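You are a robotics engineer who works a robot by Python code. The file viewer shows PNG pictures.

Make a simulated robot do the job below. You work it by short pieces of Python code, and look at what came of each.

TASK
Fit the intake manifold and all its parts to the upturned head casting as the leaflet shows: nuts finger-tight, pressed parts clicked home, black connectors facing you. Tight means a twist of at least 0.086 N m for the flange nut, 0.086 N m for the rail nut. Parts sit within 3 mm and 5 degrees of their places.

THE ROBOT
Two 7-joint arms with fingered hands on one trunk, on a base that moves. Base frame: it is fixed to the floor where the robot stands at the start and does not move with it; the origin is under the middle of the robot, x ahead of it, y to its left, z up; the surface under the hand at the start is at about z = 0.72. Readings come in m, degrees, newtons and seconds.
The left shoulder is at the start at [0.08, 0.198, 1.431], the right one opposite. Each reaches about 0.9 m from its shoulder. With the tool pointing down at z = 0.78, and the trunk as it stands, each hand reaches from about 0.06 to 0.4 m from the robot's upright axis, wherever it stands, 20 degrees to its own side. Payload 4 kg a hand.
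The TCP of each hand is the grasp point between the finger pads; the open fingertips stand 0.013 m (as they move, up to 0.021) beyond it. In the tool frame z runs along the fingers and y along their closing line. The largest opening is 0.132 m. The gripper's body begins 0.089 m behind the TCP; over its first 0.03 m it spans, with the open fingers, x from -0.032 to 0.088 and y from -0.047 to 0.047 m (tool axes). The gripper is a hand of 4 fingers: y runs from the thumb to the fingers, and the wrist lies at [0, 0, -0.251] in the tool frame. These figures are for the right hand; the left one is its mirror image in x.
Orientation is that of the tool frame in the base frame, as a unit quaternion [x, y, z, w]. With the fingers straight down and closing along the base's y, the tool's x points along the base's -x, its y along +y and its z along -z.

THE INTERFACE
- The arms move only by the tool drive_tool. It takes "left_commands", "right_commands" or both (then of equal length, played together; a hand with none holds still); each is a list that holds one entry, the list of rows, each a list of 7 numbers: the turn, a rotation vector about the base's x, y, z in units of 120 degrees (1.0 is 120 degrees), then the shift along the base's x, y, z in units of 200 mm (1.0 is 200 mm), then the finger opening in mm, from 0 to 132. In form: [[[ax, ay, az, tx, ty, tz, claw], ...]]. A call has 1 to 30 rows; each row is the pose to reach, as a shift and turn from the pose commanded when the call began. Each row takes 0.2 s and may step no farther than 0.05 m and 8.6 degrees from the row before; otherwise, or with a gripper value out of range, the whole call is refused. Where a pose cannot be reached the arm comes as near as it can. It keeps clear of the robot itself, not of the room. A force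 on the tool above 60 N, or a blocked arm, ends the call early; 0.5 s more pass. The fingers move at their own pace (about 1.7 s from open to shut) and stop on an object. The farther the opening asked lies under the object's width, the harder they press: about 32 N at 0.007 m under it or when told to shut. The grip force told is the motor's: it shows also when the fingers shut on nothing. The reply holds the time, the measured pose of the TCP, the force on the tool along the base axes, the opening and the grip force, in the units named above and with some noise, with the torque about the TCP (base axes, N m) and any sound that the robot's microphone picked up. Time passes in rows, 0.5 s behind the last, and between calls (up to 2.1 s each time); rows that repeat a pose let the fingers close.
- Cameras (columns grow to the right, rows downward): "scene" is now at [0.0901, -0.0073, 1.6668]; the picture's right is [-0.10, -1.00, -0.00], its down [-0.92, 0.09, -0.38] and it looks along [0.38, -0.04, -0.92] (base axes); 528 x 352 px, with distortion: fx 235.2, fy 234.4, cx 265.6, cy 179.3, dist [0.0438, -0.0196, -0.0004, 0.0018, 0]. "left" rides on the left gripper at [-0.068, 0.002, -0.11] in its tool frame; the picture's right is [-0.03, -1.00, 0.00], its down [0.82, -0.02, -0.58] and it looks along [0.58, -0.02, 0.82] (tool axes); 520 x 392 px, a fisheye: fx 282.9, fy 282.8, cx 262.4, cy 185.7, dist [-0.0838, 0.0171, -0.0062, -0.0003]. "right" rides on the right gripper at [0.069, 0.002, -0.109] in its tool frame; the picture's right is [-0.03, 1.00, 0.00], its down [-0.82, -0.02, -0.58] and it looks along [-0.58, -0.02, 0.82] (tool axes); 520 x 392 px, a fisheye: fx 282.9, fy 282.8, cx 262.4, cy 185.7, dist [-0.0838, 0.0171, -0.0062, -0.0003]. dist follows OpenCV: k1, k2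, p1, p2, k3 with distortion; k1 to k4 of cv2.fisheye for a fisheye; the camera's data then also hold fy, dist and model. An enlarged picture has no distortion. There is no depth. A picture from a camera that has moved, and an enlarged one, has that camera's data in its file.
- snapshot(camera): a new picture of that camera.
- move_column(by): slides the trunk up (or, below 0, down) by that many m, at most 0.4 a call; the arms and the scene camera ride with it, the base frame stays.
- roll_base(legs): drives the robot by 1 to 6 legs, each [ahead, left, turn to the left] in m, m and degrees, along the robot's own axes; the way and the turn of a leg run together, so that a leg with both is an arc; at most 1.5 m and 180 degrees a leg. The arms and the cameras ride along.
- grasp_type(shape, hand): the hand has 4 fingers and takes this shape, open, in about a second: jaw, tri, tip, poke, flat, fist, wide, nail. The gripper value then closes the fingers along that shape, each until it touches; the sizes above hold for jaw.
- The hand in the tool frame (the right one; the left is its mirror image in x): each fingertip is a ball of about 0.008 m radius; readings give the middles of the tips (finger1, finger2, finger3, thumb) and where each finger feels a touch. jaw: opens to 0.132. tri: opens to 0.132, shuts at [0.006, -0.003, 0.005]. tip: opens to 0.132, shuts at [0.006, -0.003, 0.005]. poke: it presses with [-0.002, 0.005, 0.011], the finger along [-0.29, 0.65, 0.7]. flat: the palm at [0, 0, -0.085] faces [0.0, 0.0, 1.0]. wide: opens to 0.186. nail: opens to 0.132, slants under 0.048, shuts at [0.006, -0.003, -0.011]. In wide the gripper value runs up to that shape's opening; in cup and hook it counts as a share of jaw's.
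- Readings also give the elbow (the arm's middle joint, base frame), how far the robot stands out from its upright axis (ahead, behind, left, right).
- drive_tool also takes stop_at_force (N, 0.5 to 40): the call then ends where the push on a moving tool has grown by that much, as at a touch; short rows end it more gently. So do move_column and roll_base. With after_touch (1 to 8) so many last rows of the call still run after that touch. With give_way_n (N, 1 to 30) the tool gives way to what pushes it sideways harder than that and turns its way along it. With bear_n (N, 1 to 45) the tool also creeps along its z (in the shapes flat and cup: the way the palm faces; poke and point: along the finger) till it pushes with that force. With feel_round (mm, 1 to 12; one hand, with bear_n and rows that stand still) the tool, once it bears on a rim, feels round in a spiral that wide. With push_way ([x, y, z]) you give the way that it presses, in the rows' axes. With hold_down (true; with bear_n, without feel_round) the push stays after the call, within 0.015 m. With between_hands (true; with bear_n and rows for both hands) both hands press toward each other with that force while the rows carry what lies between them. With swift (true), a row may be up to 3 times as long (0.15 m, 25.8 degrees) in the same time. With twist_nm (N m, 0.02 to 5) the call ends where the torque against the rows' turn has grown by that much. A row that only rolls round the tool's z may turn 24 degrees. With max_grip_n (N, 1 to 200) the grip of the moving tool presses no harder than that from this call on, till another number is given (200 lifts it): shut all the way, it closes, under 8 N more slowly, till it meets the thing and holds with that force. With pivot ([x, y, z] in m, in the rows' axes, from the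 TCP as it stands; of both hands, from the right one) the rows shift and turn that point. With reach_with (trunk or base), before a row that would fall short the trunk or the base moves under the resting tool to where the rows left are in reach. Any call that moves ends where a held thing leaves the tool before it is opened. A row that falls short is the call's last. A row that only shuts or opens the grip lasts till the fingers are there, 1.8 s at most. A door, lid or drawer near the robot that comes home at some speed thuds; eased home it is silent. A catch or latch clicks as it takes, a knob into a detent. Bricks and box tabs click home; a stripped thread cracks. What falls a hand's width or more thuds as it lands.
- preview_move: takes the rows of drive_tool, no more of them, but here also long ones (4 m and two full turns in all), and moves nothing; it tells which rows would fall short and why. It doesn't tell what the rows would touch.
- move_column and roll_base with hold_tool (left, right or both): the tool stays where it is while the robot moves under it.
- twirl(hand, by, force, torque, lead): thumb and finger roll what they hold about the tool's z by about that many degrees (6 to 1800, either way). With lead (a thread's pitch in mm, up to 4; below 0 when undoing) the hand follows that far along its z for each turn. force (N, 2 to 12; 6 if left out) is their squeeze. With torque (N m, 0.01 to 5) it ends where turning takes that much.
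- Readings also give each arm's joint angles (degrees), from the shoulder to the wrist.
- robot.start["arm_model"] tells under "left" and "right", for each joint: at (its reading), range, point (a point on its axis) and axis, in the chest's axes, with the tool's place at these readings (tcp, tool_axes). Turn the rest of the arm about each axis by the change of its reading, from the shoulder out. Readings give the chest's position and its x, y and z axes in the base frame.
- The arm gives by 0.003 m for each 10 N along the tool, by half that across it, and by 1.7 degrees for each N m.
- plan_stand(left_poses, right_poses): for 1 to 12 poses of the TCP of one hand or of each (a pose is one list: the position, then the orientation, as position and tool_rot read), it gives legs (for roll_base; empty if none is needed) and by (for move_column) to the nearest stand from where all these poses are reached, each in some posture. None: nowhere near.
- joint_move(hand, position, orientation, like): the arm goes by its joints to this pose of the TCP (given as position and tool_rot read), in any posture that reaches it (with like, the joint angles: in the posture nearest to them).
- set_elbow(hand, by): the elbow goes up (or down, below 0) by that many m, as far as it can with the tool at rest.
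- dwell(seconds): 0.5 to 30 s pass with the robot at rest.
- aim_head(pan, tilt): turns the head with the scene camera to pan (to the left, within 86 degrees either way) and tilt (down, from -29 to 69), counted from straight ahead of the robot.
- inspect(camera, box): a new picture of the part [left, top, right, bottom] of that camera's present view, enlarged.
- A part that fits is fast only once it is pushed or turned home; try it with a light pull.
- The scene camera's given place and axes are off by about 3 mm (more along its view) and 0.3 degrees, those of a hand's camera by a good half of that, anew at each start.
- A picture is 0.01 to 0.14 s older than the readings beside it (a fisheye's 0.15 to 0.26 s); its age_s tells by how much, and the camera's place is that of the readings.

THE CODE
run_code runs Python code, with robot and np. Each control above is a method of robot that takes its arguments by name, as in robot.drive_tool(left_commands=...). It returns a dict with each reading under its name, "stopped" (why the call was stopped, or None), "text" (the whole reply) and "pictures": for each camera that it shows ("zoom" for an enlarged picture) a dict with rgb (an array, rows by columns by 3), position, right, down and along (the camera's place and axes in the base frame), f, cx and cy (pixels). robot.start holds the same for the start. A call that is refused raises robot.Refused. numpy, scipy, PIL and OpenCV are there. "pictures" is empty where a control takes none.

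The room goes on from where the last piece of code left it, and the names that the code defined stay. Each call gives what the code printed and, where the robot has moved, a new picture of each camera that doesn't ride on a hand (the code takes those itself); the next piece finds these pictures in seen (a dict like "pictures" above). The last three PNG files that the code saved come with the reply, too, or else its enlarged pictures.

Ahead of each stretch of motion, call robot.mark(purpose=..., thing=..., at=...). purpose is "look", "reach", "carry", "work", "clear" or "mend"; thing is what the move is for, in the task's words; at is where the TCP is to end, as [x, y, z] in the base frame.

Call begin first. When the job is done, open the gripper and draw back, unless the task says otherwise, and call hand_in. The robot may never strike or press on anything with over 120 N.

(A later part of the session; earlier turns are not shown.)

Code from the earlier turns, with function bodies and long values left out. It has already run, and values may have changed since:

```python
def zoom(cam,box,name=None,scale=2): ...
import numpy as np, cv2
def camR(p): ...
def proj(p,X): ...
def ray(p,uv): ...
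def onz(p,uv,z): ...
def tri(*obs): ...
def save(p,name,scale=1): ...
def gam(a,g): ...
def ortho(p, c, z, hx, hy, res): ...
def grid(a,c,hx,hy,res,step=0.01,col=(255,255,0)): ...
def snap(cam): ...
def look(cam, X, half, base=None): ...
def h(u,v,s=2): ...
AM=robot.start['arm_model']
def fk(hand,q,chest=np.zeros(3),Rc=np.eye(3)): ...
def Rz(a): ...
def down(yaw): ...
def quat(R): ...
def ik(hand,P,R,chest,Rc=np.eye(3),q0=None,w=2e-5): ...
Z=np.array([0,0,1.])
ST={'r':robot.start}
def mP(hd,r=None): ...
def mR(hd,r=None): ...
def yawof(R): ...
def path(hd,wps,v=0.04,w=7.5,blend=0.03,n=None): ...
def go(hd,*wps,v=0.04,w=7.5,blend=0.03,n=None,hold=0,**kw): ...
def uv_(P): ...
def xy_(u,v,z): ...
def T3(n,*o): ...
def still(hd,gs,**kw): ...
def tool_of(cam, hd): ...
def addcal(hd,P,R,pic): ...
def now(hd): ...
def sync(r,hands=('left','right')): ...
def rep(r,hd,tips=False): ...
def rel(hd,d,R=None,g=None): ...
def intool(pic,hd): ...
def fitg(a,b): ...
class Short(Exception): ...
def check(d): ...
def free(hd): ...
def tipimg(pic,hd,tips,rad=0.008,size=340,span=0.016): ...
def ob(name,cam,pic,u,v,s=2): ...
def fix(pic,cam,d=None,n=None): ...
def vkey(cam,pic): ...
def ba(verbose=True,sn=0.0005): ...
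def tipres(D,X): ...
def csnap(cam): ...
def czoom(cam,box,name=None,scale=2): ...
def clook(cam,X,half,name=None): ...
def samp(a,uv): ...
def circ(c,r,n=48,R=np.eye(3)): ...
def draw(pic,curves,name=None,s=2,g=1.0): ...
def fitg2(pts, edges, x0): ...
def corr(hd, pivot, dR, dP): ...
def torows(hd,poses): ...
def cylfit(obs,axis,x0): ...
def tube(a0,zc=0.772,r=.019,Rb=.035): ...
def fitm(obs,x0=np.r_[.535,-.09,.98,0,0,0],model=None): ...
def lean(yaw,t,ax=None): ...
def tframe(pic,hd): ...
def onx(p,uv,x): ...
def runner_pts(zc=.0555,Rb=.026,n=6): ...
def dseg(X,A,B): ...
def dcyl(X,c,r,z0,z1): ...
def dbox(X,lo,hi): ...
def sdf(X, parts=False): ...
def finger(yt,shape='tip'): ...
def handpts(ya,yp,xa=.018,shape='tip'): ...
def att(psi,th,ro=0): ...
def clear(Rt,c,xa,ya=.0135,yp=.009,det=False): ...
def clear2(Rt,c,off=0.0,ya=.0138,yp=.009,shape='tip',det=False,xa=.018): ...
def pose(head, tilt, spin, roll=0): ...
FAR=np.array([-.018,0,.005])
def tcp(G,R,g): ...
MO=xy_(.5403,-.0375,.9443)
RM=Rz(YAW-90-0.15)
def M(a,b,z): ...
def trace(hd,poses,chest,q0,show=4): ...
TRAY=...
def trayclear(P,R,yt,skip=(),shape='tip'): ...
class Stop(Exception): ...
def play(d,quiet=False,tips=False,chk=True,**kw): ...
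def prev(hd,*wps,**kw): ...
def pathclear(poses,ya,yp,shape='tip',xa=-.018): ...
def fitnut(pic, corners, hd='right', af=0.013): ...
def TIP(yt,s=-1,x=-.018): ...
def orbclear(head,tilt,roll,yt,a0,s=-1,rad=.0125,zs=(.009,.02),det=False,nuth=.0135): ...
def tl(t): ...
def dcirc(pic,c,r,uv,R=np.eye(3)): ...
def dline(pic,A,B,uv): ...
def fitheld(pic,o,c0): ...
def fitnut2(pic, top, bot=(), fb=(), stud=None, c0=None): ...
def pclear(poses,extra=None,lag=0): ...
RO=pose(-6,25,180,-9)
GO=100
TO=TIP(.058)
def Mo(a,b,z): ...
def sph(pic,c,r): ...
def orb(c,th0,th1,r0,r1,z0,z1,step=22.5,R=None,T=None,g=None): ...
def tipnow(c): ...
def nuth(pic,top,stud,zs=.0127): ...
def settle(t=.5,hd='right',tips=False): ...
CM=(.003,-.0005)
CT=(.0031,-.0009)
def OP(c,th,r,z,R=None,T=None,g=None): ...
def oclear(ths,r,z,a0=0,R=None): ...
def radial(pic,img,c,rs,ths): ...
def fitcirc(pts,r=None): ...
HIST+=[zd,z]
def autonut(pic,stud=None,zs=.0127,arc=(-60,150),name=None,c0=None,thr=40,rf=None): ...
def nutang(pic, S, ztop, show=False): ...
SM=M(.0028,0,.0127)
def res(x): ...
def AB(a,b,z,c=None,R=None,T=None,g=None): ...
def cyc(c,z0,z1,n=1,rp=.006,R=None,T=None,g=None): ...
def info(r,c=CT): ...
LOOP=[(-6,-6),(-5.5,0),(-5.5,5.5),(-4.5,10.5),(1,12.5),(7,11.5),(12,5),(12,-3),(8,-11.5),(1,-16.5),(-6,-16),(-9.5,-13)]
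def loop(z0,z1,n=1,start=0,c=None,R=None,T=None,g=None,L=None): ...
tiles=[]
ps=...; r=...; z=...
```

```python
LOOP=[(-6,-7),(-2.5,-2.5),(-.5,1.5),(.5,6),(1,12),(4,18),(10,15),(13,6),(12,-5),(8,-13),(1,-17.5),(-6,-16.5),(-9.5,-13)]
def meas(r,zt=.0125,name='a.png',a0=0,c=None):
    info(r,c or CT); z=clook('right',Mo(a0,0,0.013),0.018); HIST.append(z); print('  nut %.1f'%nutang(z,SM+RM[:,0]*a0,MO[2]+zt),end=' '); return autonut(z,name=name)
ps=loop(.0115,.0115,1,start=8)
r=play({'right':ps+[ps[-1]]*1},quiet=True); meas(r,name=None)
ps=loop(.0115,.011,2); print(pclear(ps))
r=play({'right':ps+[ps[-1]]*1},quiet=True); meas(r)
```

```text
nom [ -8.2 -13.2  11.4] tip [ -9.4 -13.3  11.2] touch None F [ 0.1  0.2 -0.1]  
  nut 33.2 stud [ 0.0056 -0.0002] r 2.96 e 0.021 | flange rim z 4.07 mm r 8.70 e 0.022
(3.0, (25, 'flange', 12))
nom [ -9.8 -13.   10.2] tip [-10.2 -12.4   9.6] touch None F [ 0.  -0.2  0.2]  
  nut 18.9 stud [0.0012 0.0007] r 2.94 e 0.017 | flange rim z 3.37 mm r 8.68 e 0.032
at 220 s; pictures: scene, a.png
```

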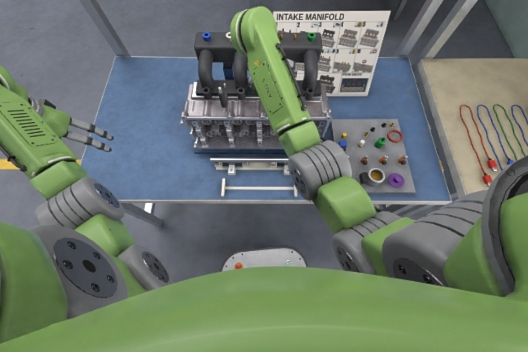

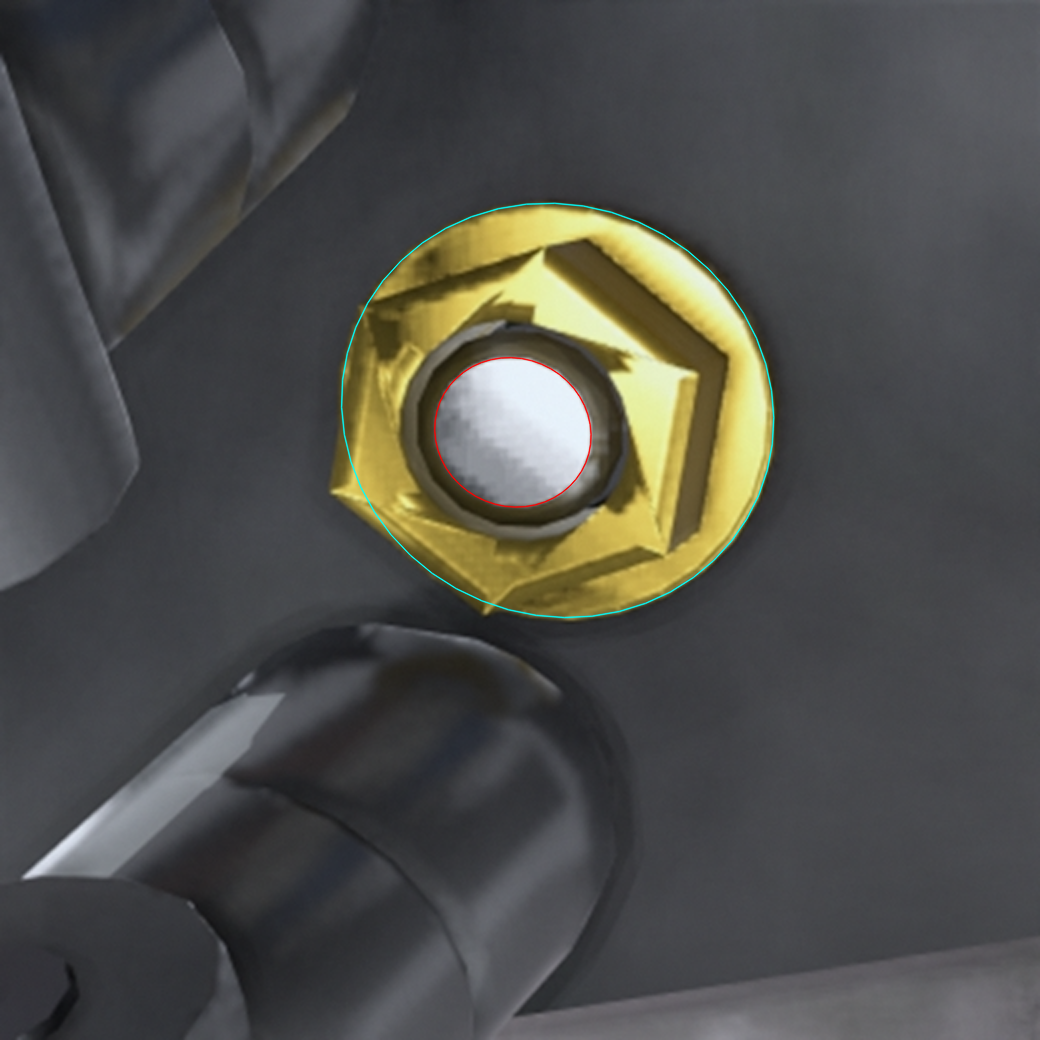

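```python
LOOP1=LOOP
LOOP=[(-6,-7),(-2.5,-2.5),(-.5,1.5),(1.5,5.5),(5,8.5),(9,7.5),(11,2),(11,-6),(8,-13),(1,-17.5),(-6,-16.5),(-9.5,-13)]
ps=loop(.0105,.010,2)
r=play({'right':ps+[ps[-1]]*2},quiet=True); meas(r,.0115)
```

```text
nom [-10.4 -13.3  10.2] tip [ -9.4 -13.5   9.3] touch None F [ 0.3 -0.3 -0. ]  
  nut 59.8 stud [ 0.0023 -0.0007] r 2.96 e 0.021 | flange rim z 2.54 mm r 8.71 e 0.022
at 225 s; pictures: scene, a.png
```

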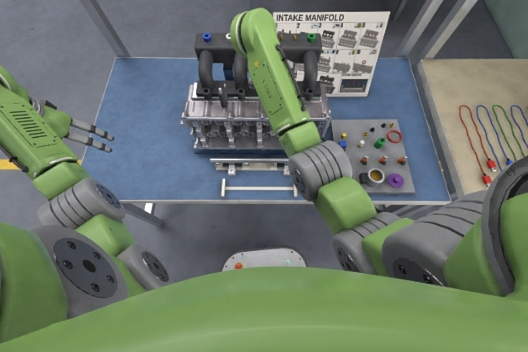

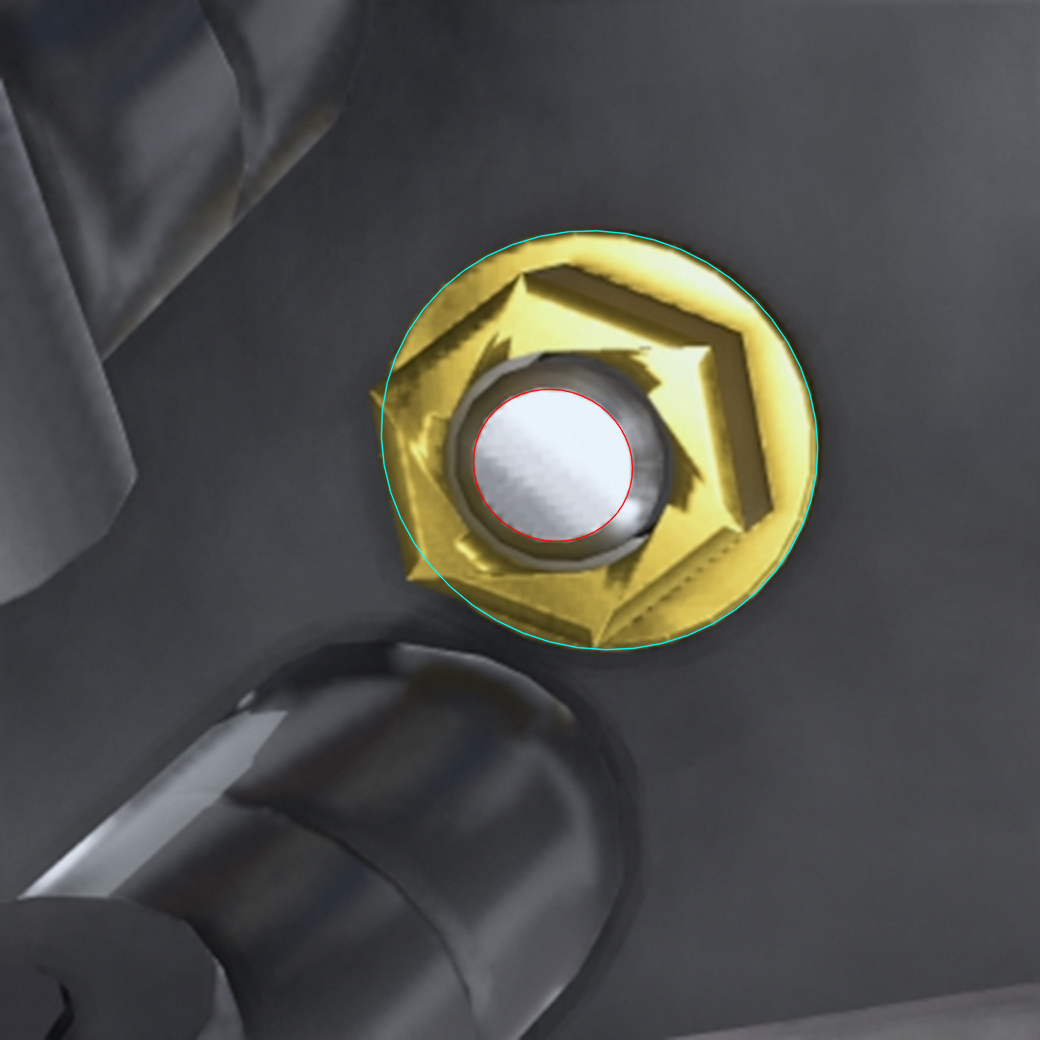

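```python
ps=loop(.0098,.0095,2)
r=play({'right':ps+[ps[-1]]*2},quiet=True); meas(r,.0108)
```

```text
nom [ -9.  -13.3  10.3] tip [ -9.5 -13.3   9.9] touch None F [ 0.3  0.5 -0.2]  
  nut 42.5 stud [ 0.0029 -0.0003] r 2.99 e 0.022 | flange rim z 2.39 mm r 8.79 e 0.035
at 231 s; pictures: scene, a.png
```

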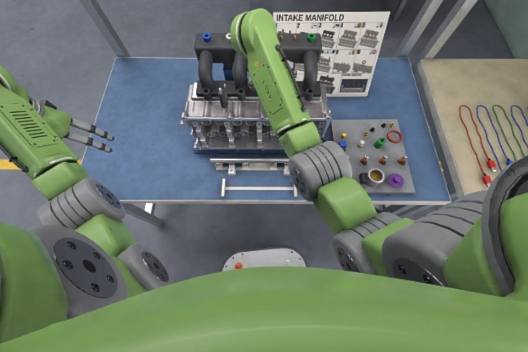

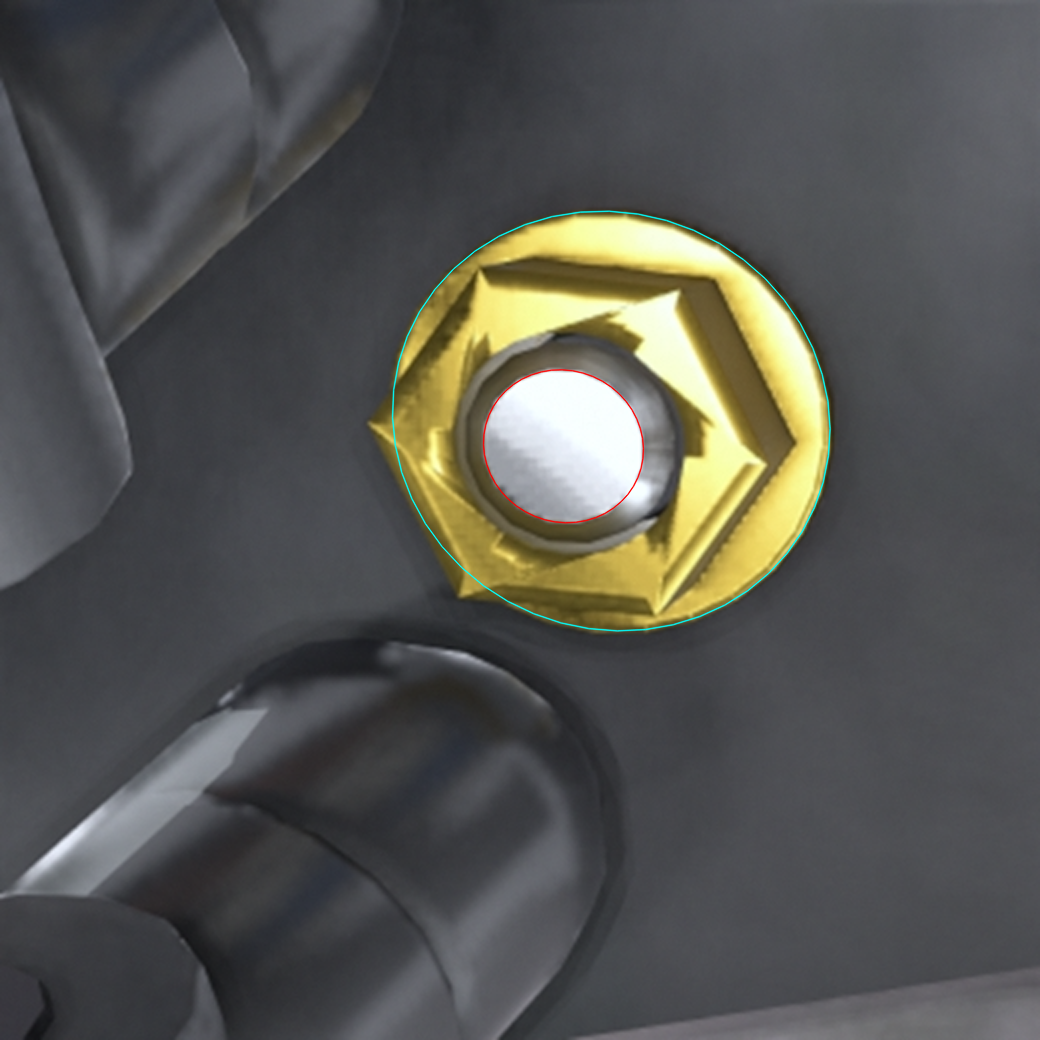

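```python
tiles=[]
def step(seq,z=.0095,a0=0,c=None,hold=2,**kw):
    ps=[AB(a/1e3,b/1e3,z,c) for a,b in seq]; r=play({'right':ps+[ps[-1]]*hold},quiet=True,chk=False,**kw); print(seq[-1],end=' '); info(r,c or CT)
    q=clook('right',Mo(a0,0,0.011),0.016); tiles.append(q['rgb']); print('  nut %.1f'%nutang(q,SM+RM[:,0]*a0,MO[2]+.011)); return r
step(((-8,-8),(-4,-4),(-1.5,-1.5))); step(((.5,1.5),)); step(((2.5,4),))
save(np.hstack(tiles),'a.png')
```

```text
(-1.5, -1.5) nom [-5.6 -4.4  8.8] tip [-11.4  -4.3   9. ] touch [-7.8 -3.7  9. ] F [-4.9 -2.6 -0.5] th -115 r 8.6 tq(cw) 0.002 
  nut 44.3
(0.5, 1.5) nom [-6.1 -2.2 10.1] tip [-11.2  -2.4  10.2] touch [-7.1 -0.9 11. ] F [-10.3  -5.4  -0.5] th -97 r 7.2 tq(cw) 0.029 
  nut 44.3
(2.5, 4) nom [-7.4 -1.4  9.1] tip [-12.5  -1.6   9.2] touch [-8.1 -0.7  8.9] F [-15.5  -7.4  -0.4] th -95 r 8.1 tq(cw) 0.049 
  nut 44.3
at 234 s; pictures: scene, a.png
```

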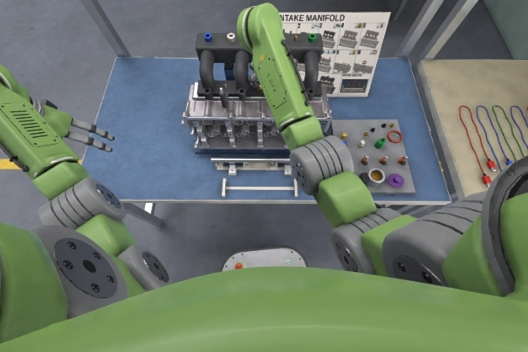

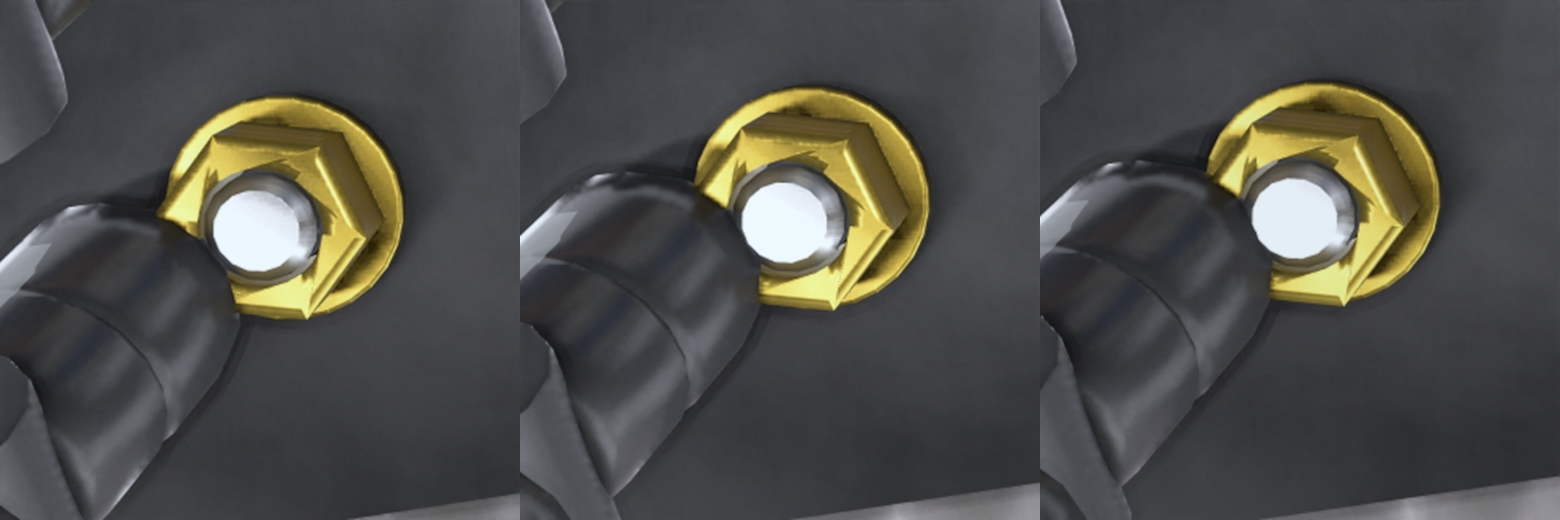

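```python
tiles=[]
for q in ((3.5,7),(4,9.5),(4.5,12)):
    r=step((q,))
    P,R=now('right'); t=(P+R@np.array(r['right_fingertips'][2])-MO)@RM
    if t[0]-CT[0]>-.004: break
save(np.hstack(tiles),'a.png')
```

```text
(3.5, 7) nom [-3.   7.9 17.2] tip [ 0.8  7.8 16.9] touch [-0.9  6.8  7.5] F [-12.9   3.3   7.1] th -8 r 6.9 tq(cw) 0.085 
  nut 56.6
at 235 s; pictures: scene, a.png
```

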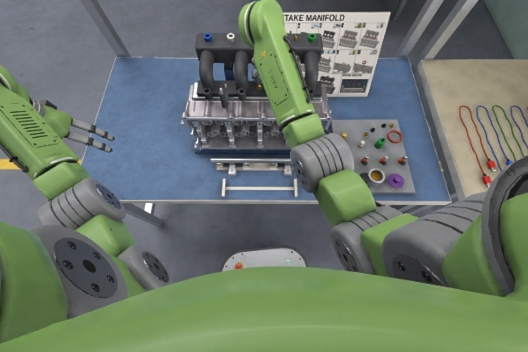

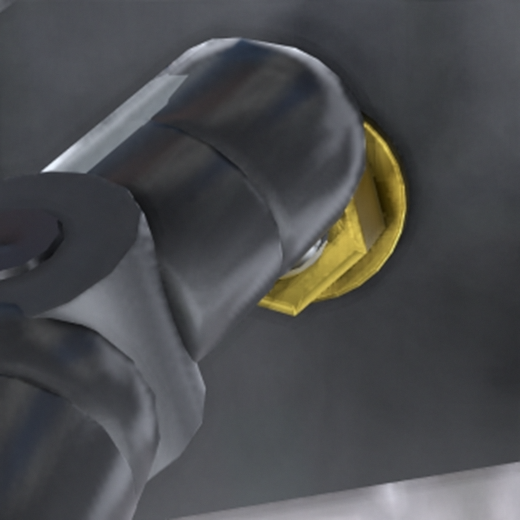

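```python
ps=[AB(0,.009,.017),AB(-.004,.006,.025),AB(-.009,-.004,.025),AB(-.011,-.012,.018),AB(-.0105,-.013,.0095)]
r=play({'right':ps+[ps[-1]]*2},quiet=True); meas(r,.0108)
```

```text
nom [-10.6 -12.9   9.2] tip [ -9.3 -13.3   9.3] touch None F [0.1 0.1 0.2]  
  nut 54.9 stud [ 0.0016 -0.0003] r 2.95 e 0.017 | flange rim z 2.39 mm r 8.72 e 0.034
at 237 s; pictures: scene, a.png
```

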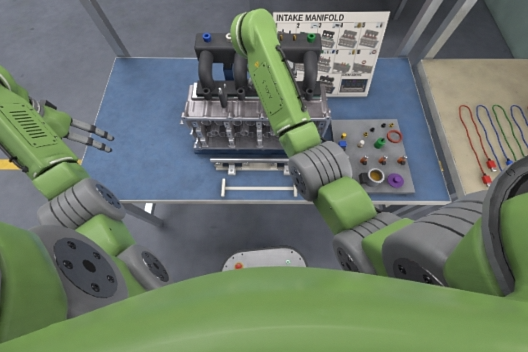

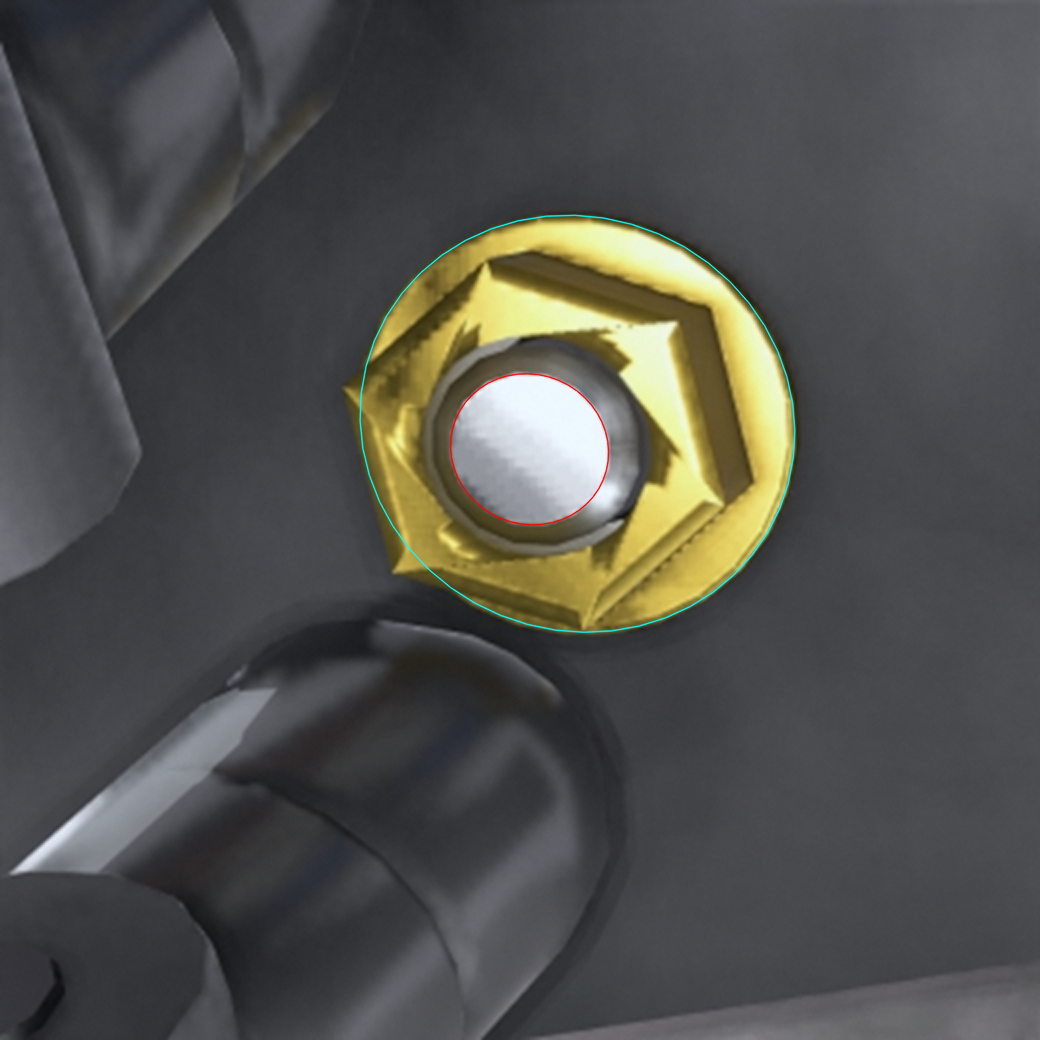

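```python
tiles=[]
def lever(r,ang,c=CT):
    # torque from the ball's offset on the flat plus friction at 5.5 mm
    P,R=now('right'); t=((P+R@np.array(r['right_fingertips'][2])-MO)@RM)[:2]-np.array(c); F=(np.array(r['right_mean force'])@RM)[:2]
    th=np.degrees(np.arctan2(*t)); nn=ang+30+60*np.round((th-ang-30)/60); n=np.array([np.sin(np.radians(nn)),np.cos(np.radians(nn))]); tt=np.array([n[1],-n[0]])
    print('    flat %.0f N %.1f Ft %.1f off %.1f depth %.1f -> %.3f'%(nn,F@n,-F@tt,t@tt*1e3,t@n*1e3,(F@n)*min(t@tt,.00375)-(F@tt)*.0055)); return t
for seq in (((-15,-7),(-14,-1),(-8,.5),(-3,1),(1,1.5)),((4.5,2.5),),((7.5,3.5),)):
    r=step(seq,z=.009); t=lever(r,55)
    if t[0]>-.006: break
save(np.hstack(tiles),'a.png')
```

```text
(1, 1.5) nom [-2.6  1.3 10.3] tip [-10.7   0.8  11.2] touch [-7.4  0.8  8.6] F [-7.3 -1.3 -0.7] th -84 r 7.4 tq(cw) 0.015 
  nut 53.6
    flat -95 N 7.4 Ft 0.7 off 1.8 depth 10.5 -> 0.017
(4.5, 2.5) nom [-0.7  0.6 14.1] tip [-3.9  0.6 13.7] touch [-6.4  2.8  7.3] F [-10.3  -0.6   5.4] th -66 r 7.0 tq(cw) 0.033 
  nut 56.4
    flat -95 N 10.3 Ft -0.3 off 1.0 depth 3.8 -> 0.008
at 240 s; pictures: scene, a.png
```

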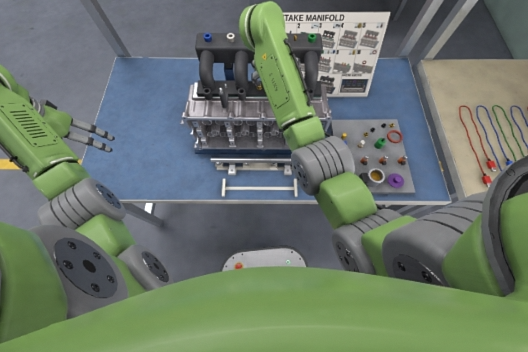

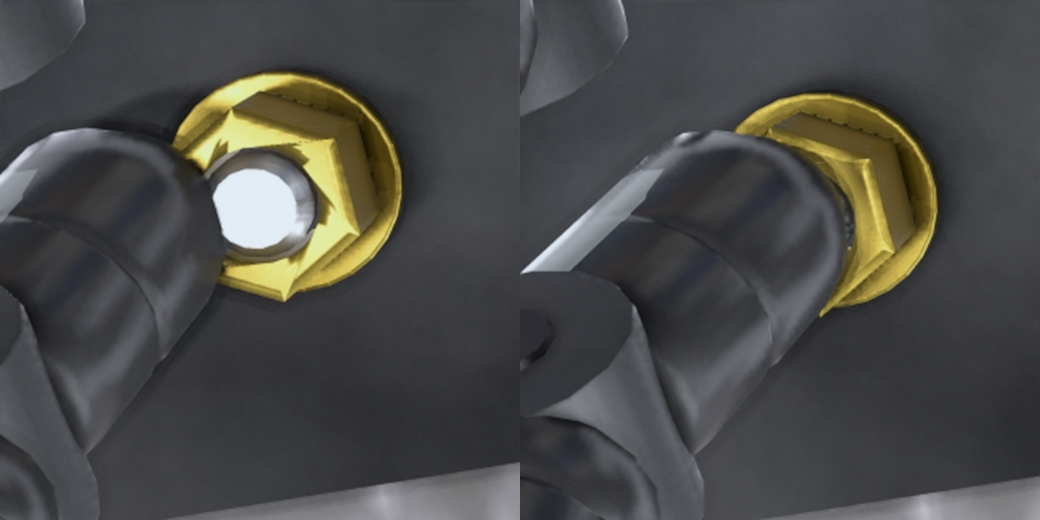

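```python
tiles=[]
for seq in (((7,5),),((10,7.5),)):
    r=step(seq,z=.007); print(r['right_fingertips'][2],r['right_touch'][2],r['right_moment'])
    P,R=now('right'); t=(P+R@np.array(r['right_fingertips'][2])-MO)@RM
    if t[0]-CT[0]>.001: break
save(np.hstack(tiles),'a.png')
```

```text
(7, 5) nom [-0.1  1.8 13.7] tip [-3.3  1.9 13.3] touch [-6.   4.6  5.8] F [-13.2  -6.5   7.4] th -53 r 7.6 tq(cw) 0.100 
  nut 58.4
[-0.0182, -0.0612, 0.0049] [-0.0189, -0.0651, 0.0123] [0.89, 0.15, 0.27]
(10, 7.5) nom [ 0.4  1.4 14.2] tip [-2.7  1.4 13.8] touch [-6.   3.5  7.8] F [-16.3  -9.    7.9] th -60 r 6.9 tq(cw) 0.111 
  nut 1.1
[-0.0182, -0.0612, 0.0049] [-0.0188, -0.0653, 0.0106] [0.96, 0.23, 0.48]
at 242 s; pictures: scene, a.png
```

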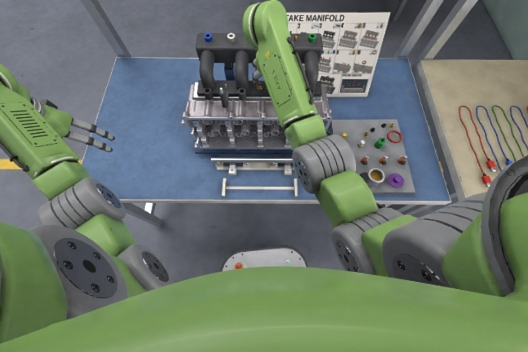

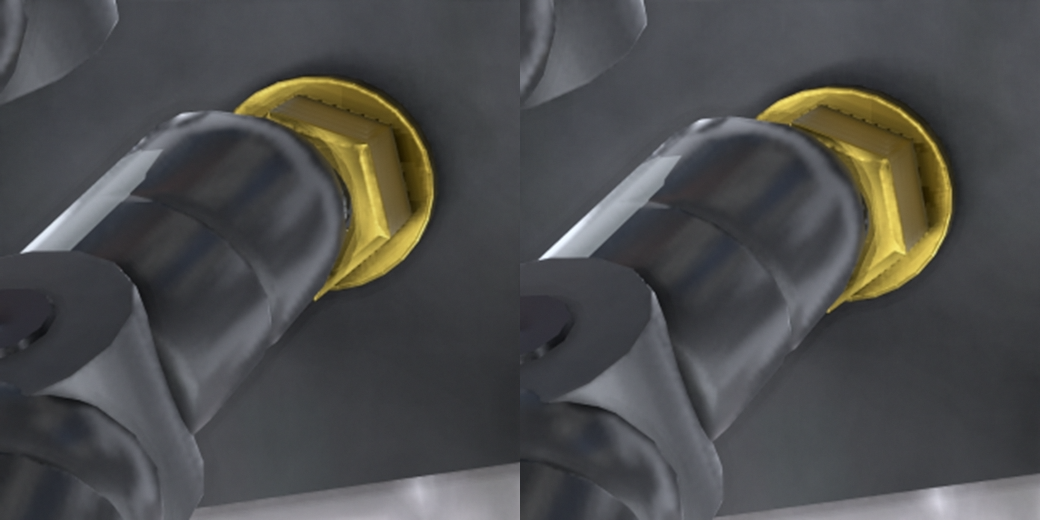

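```python
tiles=[]
for seq in (((13,10),),((16,12.5),)):
    r=step(seq,z=.0065); print(r['right_fingertips'][2],r['right_touch'][2],r['right_moment'],[l for l in r['text'].split('\n') if 'sound' in l or 'heard' in l])
    P,R=now('right'); t=(P+R@np.array(r['right_fingertips'][2])-MO)@RM
    if t[0]-CT[0]>.001: break
save(np.hstack(tiles),'a.png')
```

```text
(13, 10) nom [10.3 13.7 11.2] tip [32.4 11.6 14.2] touch None F [-16.7  -6.9   6.9]  
  nut 5.6
Traceback (most recent call last):
  File "code143", line 3, in <module>
    r=step(seq,z=.0065); print(r['right_fingertips'][2],r['right_touch'][2],r['right_moment'],[l for l in r['text'].split('\n') if 'sound' in l or 'heard' in l])
                                                        ~^^^^^^^^^^^^^^^
KeyError: 'right_touch'
at 244 s; pictures: scene, 722_zoom.png
```

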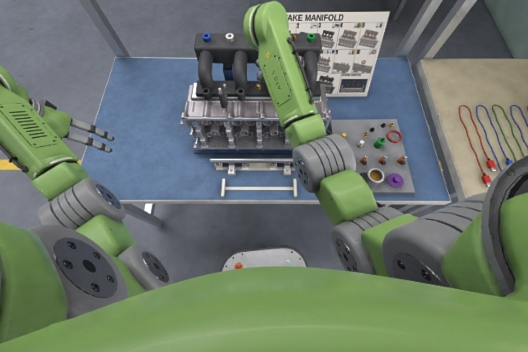

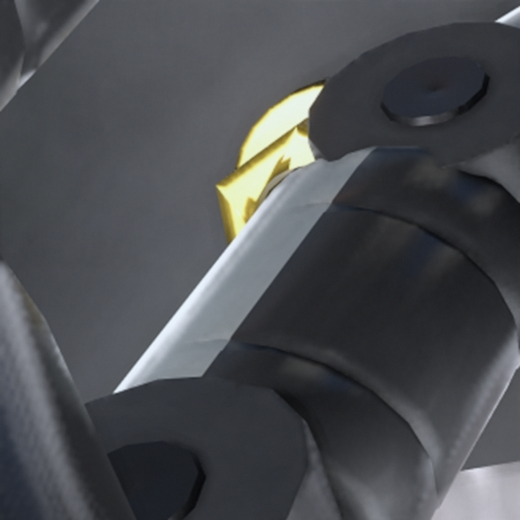

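```python
ps=[AB(.009,.012,.015),AB(.003,.008,.025),AB(-.005,-.002,.028),AB(-.0105,-.013,.024)]
r=play({'right':ps+[ps[-1]]*2},quiet=True,chk=False); meas(r,.0108); print(r['text'].split('head pan')[1]); p=csnap('right'); save(p,'b.png',2)
```

```text
nom [-11.  -12.7  22.5] tip [-10.4 -12.5  21.5] touch None F [ 0.3 -0.4  0.2]  
  nut 0.7 stud [ 0.0031 -0.0006] r 2.93 e 0.012 | flange rim z 2.62 mm r 8.63 e 0.030
, tilt: [-5.4, 67.5]
stops so far: 1
at 245 s; pictures: scene, a.png, b.png
```

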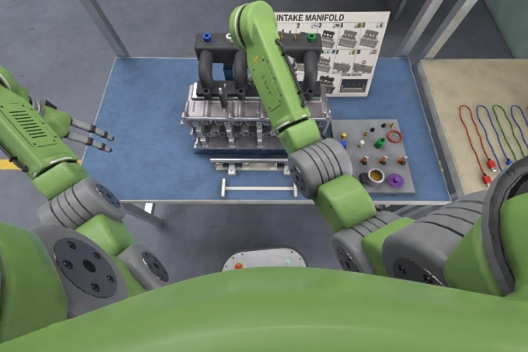

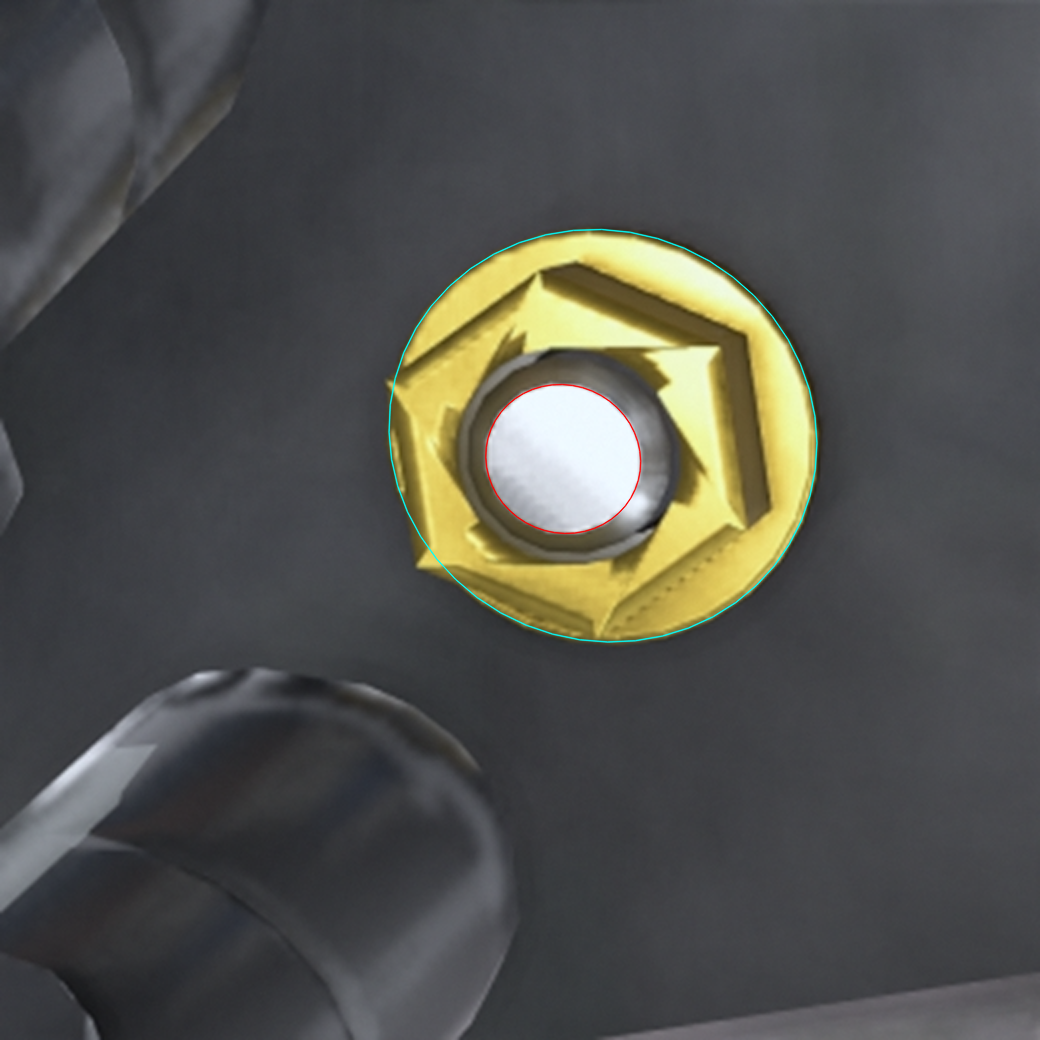

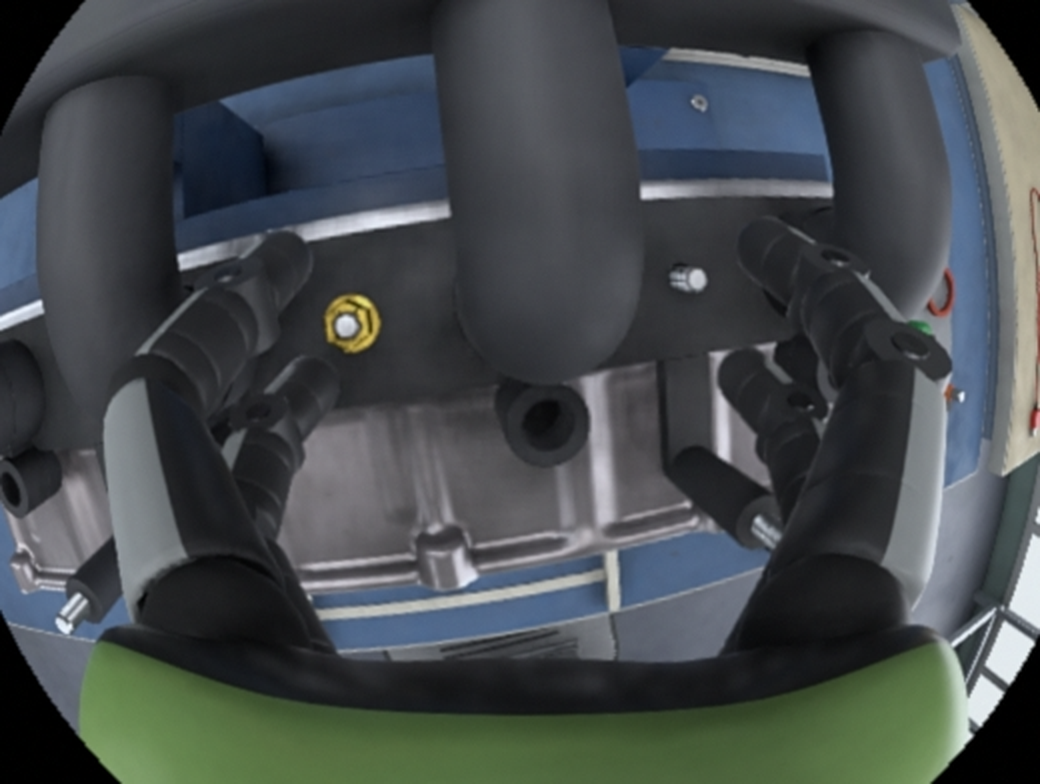

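```python
print(AM['right']['range'])
def reach(hd,P,R,q0=None):
    r=ST['r']; ch=np.array(r['chest position']); Rc=np.array(r['chest axes']).T
    q,e=ik(hd,P,R,ch,Rc,q0 if q0 is not None else r[hd+'_joint angles']); return np.round(q),round(e*1e3,1)
for a in (-.1072,.1072):
    R=pose(0,62,180); print(a,'place',reach('right',tcp(Mo(a,0,.019),R,FAR),R),prev('right',(tcp(Mo(a,0,.019),R,FAR),R,100)))
    q=AB(0,0,.01,(a+.003,0)); print('  orbit',reach('right',q[0],q[1]),prev('right',q),orbclear(-6,25,-9,.058,a,det=True))
for nm,(u,v) in dict(B=(.5486,-.4411),C=(.546,-.573)).items():
    for hdg in (-2,-12,-22,-32,-62):
        R=pose(hdg,55,180); P=tcp(xy_(u,v,.731),R,FAR); print(nm,hdg,reach('right',P,R,[-26.8,-11,50,71,128,68,-72]),trayclear(P,R,.02,skip=('nut'+nm,'gnut'+nm)))
print(TRAY)
```

```text
[[-107.0, 107.0], [-66.0, 124.0], [-26.0, 95.0], [2.0, 147.0], [-164.0, 164.0], [-164.0, 164.0], [-172.0, 172.0]]
-0.1072 place (array([-38.,   0.,  54.,  48., 116.,  68., -57.]), np.float64(0.0)) ok
  orbit (array([-28.,  30.,  42.,  36., 121., 113., -94.]), np.float64(0.0)) ok {'bracket': (np.float64(3.7), 12), 'runner': (np.float64(3.8), 42), 'nutM': (np.float64(5.6), 0), 'nutL': (np.float64(7.4), 36)}
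0.1072 place (array([-12., -21.,  52.,  81., 145.,  60., -86.]), np.float64(0.0)) ok
  orbit (array([  -6.,    4.,   63.,   48.,  128.,  113., -115.]), np.float64(0.0)) ok {'bracket': (np.float64(3.7), 12), 'runner': (np.float64(4.3), 42), 'nutR': (np.float64(7.4), 36), 'post': (np.float64(13.7), 22)}
B -2 (array([ 32.,   1.,  55.,   4.,  76., -25.,  14.]), np.float64(0.0)) {'nutA': np.float64(2.8), 'tray': np.float64(3.0), 'bnut1': np.float64(7.2), 'green': np.float64(15.3)}
B -12 (array([ 23.,  -3.,  59.,   3., 163.,   3., -78.]), np.float64(20.6)) {'nutA': np.float64(2.6), 'tray': np.float64(3.0), 'bnut1': np.float64(9.5), 'capA': np.float64(18.5)}
B -22 (array([ 22.,   1.,  27.,  47., 162.,  24., -82.]), np.float64(0.0)) {'tray': np.float64(3.0), 'nutA': np.float64(4.3), 'bnut1': np.float64(13.6), 'capA': np.float64(21.4)}
B -32 (array([ 17.,   3.,  24.,  48., 134.,  31., -51.]), np.float64(0.0)) {'tray': np.float64(3.0), 'nutA': np.float64(7.8), 'bnut1': np.float64(18.2), 'white': np.float64(18.4)}
B -62 (array([  7.,  26.,  10.,  32., 101.,  63., -14.]), np.float64(0.0)) {'casting': np.float64(-51.2), 'tray': np.float64(3.0), 'white': np.float64(18.0), 'nutA': np.float64(24.3)}
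C -2 (array([ 46.,  33.,  19.,   5.,  86., -37.,   1.]), np.float64(0.0)) {'bnut2': np.float64(-5.5), 'tray': np.float64(3.0), 'ring': np.float64(10.3), 'green': np.float64(13.7)}
C -12 (array([ 43.,  23.,  32.,   3.,  81., -25.,   7.]), np.float64(0.0)) {'bnut2': np.float64(-5.5), 'tray': np.float64(3.0), 'ring': np.float64(6.6), 'green': np.float64(10.0)}
C -22 (array([ 35.,  17.,  37.,   3., 163.,   1., -77.]), np.float64(23.3)) {'bnut2': np.float64(-5.4), 'tray': np.float64(3.0), 'ring': np.float64(3.4), 'green': np.float64(10.8)}
C -32 (array([ 34.,  14.,  32.,  19., 163.,  12., -77.]), np.float64(0.0)) {'bnut2': np.float64(-3.0), 'ring': np.float64(0.7), 'tray': np.float64(3.0), 'green': np.float64(12.3)}
C -62 (array([ 23.,  39.,  -3.,  26., 102.,  45., -11.]), np.float64(0.0)) {'ring': np.float64(-3.0), 'tray': np.float64(3.0), 'bnut2': np.float64(7.3), 'green': np.float64(10.0)}
{'nutA': (0.5343, -0.3926, 0.009, 0.731), 'nutB': (0.5499, -0.4402, 0.009, 0.731), 'nutC': (0.5462, -0.5731, 0.009, 0.731), 'bnut2': (0.5459, -0.5412, 0.009, 0.731), 'bnut1': (0.527, -0.4955, 0.009, 0.731), 'capA': (0.4938, -0.3727, 0.007, 0.741), 'white': (0.4553, -0.4346, 0.009, 0.748), 'blue': (0.452, -0.3641, 0.018, 0.739), 'green': (0.4551, -0.5054, 0.016, 0.768), 'ring': (0.503, -0.573, 0.028, 0.726), 'inj1': (0.382, -0.3633, 0.014, 0.763), 'inj2': (0.382, -0.4341, 0.014, 0.763), 'inj3': (0.382, -0.5053, 0.014, 0.763), 'inj4': (0.382, -0.5764, 0.014, 0.763), 'capB': (0.31, -0.365, 0.007, 0.741), 'thr': (0.308, -0.455, 0.04, 0.775), 'purple': (0.305, -0.535, 0.03, 0.75)}
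at 245 s; pictures: scene
```

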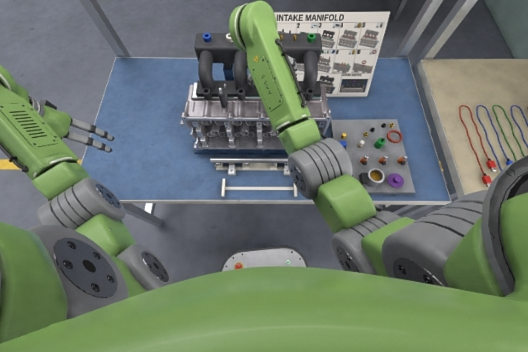

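```python
TRAY.pop('nutA',None)
def tclear(poses,skip=(),lag=0):
    w=(99,None)
    for i,(P,R,g) in enumerate(poses):
        for g_ in {g,poses[max(i-lag,0)][2]}:
            o=trayclear(P,R,g_/2000+.008,skip); k=min(o,key=o.get)
            if o[k]<w[0]: w=(float(o[k]),i,k)
    return w
def jtrace(hd,poses):
    r=ST['r']; q=np.array(r[hd+'_joint angles']); ch=np.array(r['chest position']); Rc=np.array(r['chest axes']).T; out=[]
    for P,R,g in poses:
        q,e=ik(hd,P,R,ch,Rc,q); out.append(np.r_[q,e*1e3])
    return np.array(out)
free('right')
RB=pose(-25,55,180); GB=xy_(.5486,-.4411,.731)
Rm=pose(-15,40,180,-4)
wps=[(tcp(Mo(-.005,-.015,.085),RO,TO),RO,GO),(tcp(Mo(.16,-.04,.115),Rm,FAR),Rm,70),(tcp(xy_(.52,-.39,1.0),RB,FAR),RB,40),(tcp(GB+[0,0,.12]-RB[:,2]*.02,RB,FAR),RB,24),(tcp(GB+Z*.026,RB,FAR),RB,24)]
ps=path('right',wps,v=.04,w=7,blend=.03); print(len(ps),pclear(ps,lag=2),tclear(ps,lag=2)); print(np.round(jtrace('right',ps)[::3])); check({'right':ps})
```

```text
18 (15.5, (0, 'runner', 38)) (19.7, 17, 'nutB')
[[ -20.   12.   63.   41.  119.  121. -108.    0.]
 [ -14.   -2.   70.   61.  115.  124. -113.    0.]
 [  -2.  -13.   63.   81.  126.  108. -107.    0.]
 [  12.  -16.   54.   86.  140.   84.  -99.    0.]
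 [  18.  -14.   44.   78.  151.   62.  -92.    0.]
 [  21.   -6.   31.   63.  156.   40.  -83.    0.]]
at 245 s; pictures: scene
```

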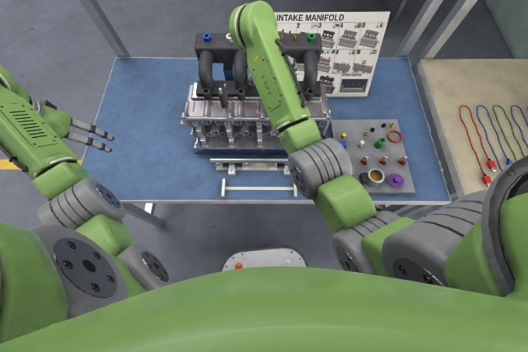

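```python
robot.mark(purpose='reach',thing='second flange nut',at=tcp(GB,RB,FAR).tolist())
r=play({'right':ps+[ps[-1]]},tips=True); print(r['right_joint angles'])
z=clook('right',GB,0.03,'a.png'); zB_=z
zC_=clook('right',xy_(.53,-.56,.727),0.05,'b.png')
```

```text
R t250.0 [ 0.5086 -0.4956  0.7753] uv [ 0.5538 -0.4446] yaw 149.2 tilt [ 40.3 -23.9] F [-0.7, -0.1, 0.4] M [-0.02, 0.01, 0.02] op 0.024 gf 0.0
   tips [[0.0184, 0.0192, 0.0052], [-0.0179, 0.0194, 0.0049], [-0.0183, -0.0197, 0.0041], [0.0177, -0.02, 0.0053]]
   | stops so far: 1
[20.5, -1.2, 26.7, 56.0, 154.2, 32.5, -76.7]
at 250 s; pictures: scene, a.png, b.png
```

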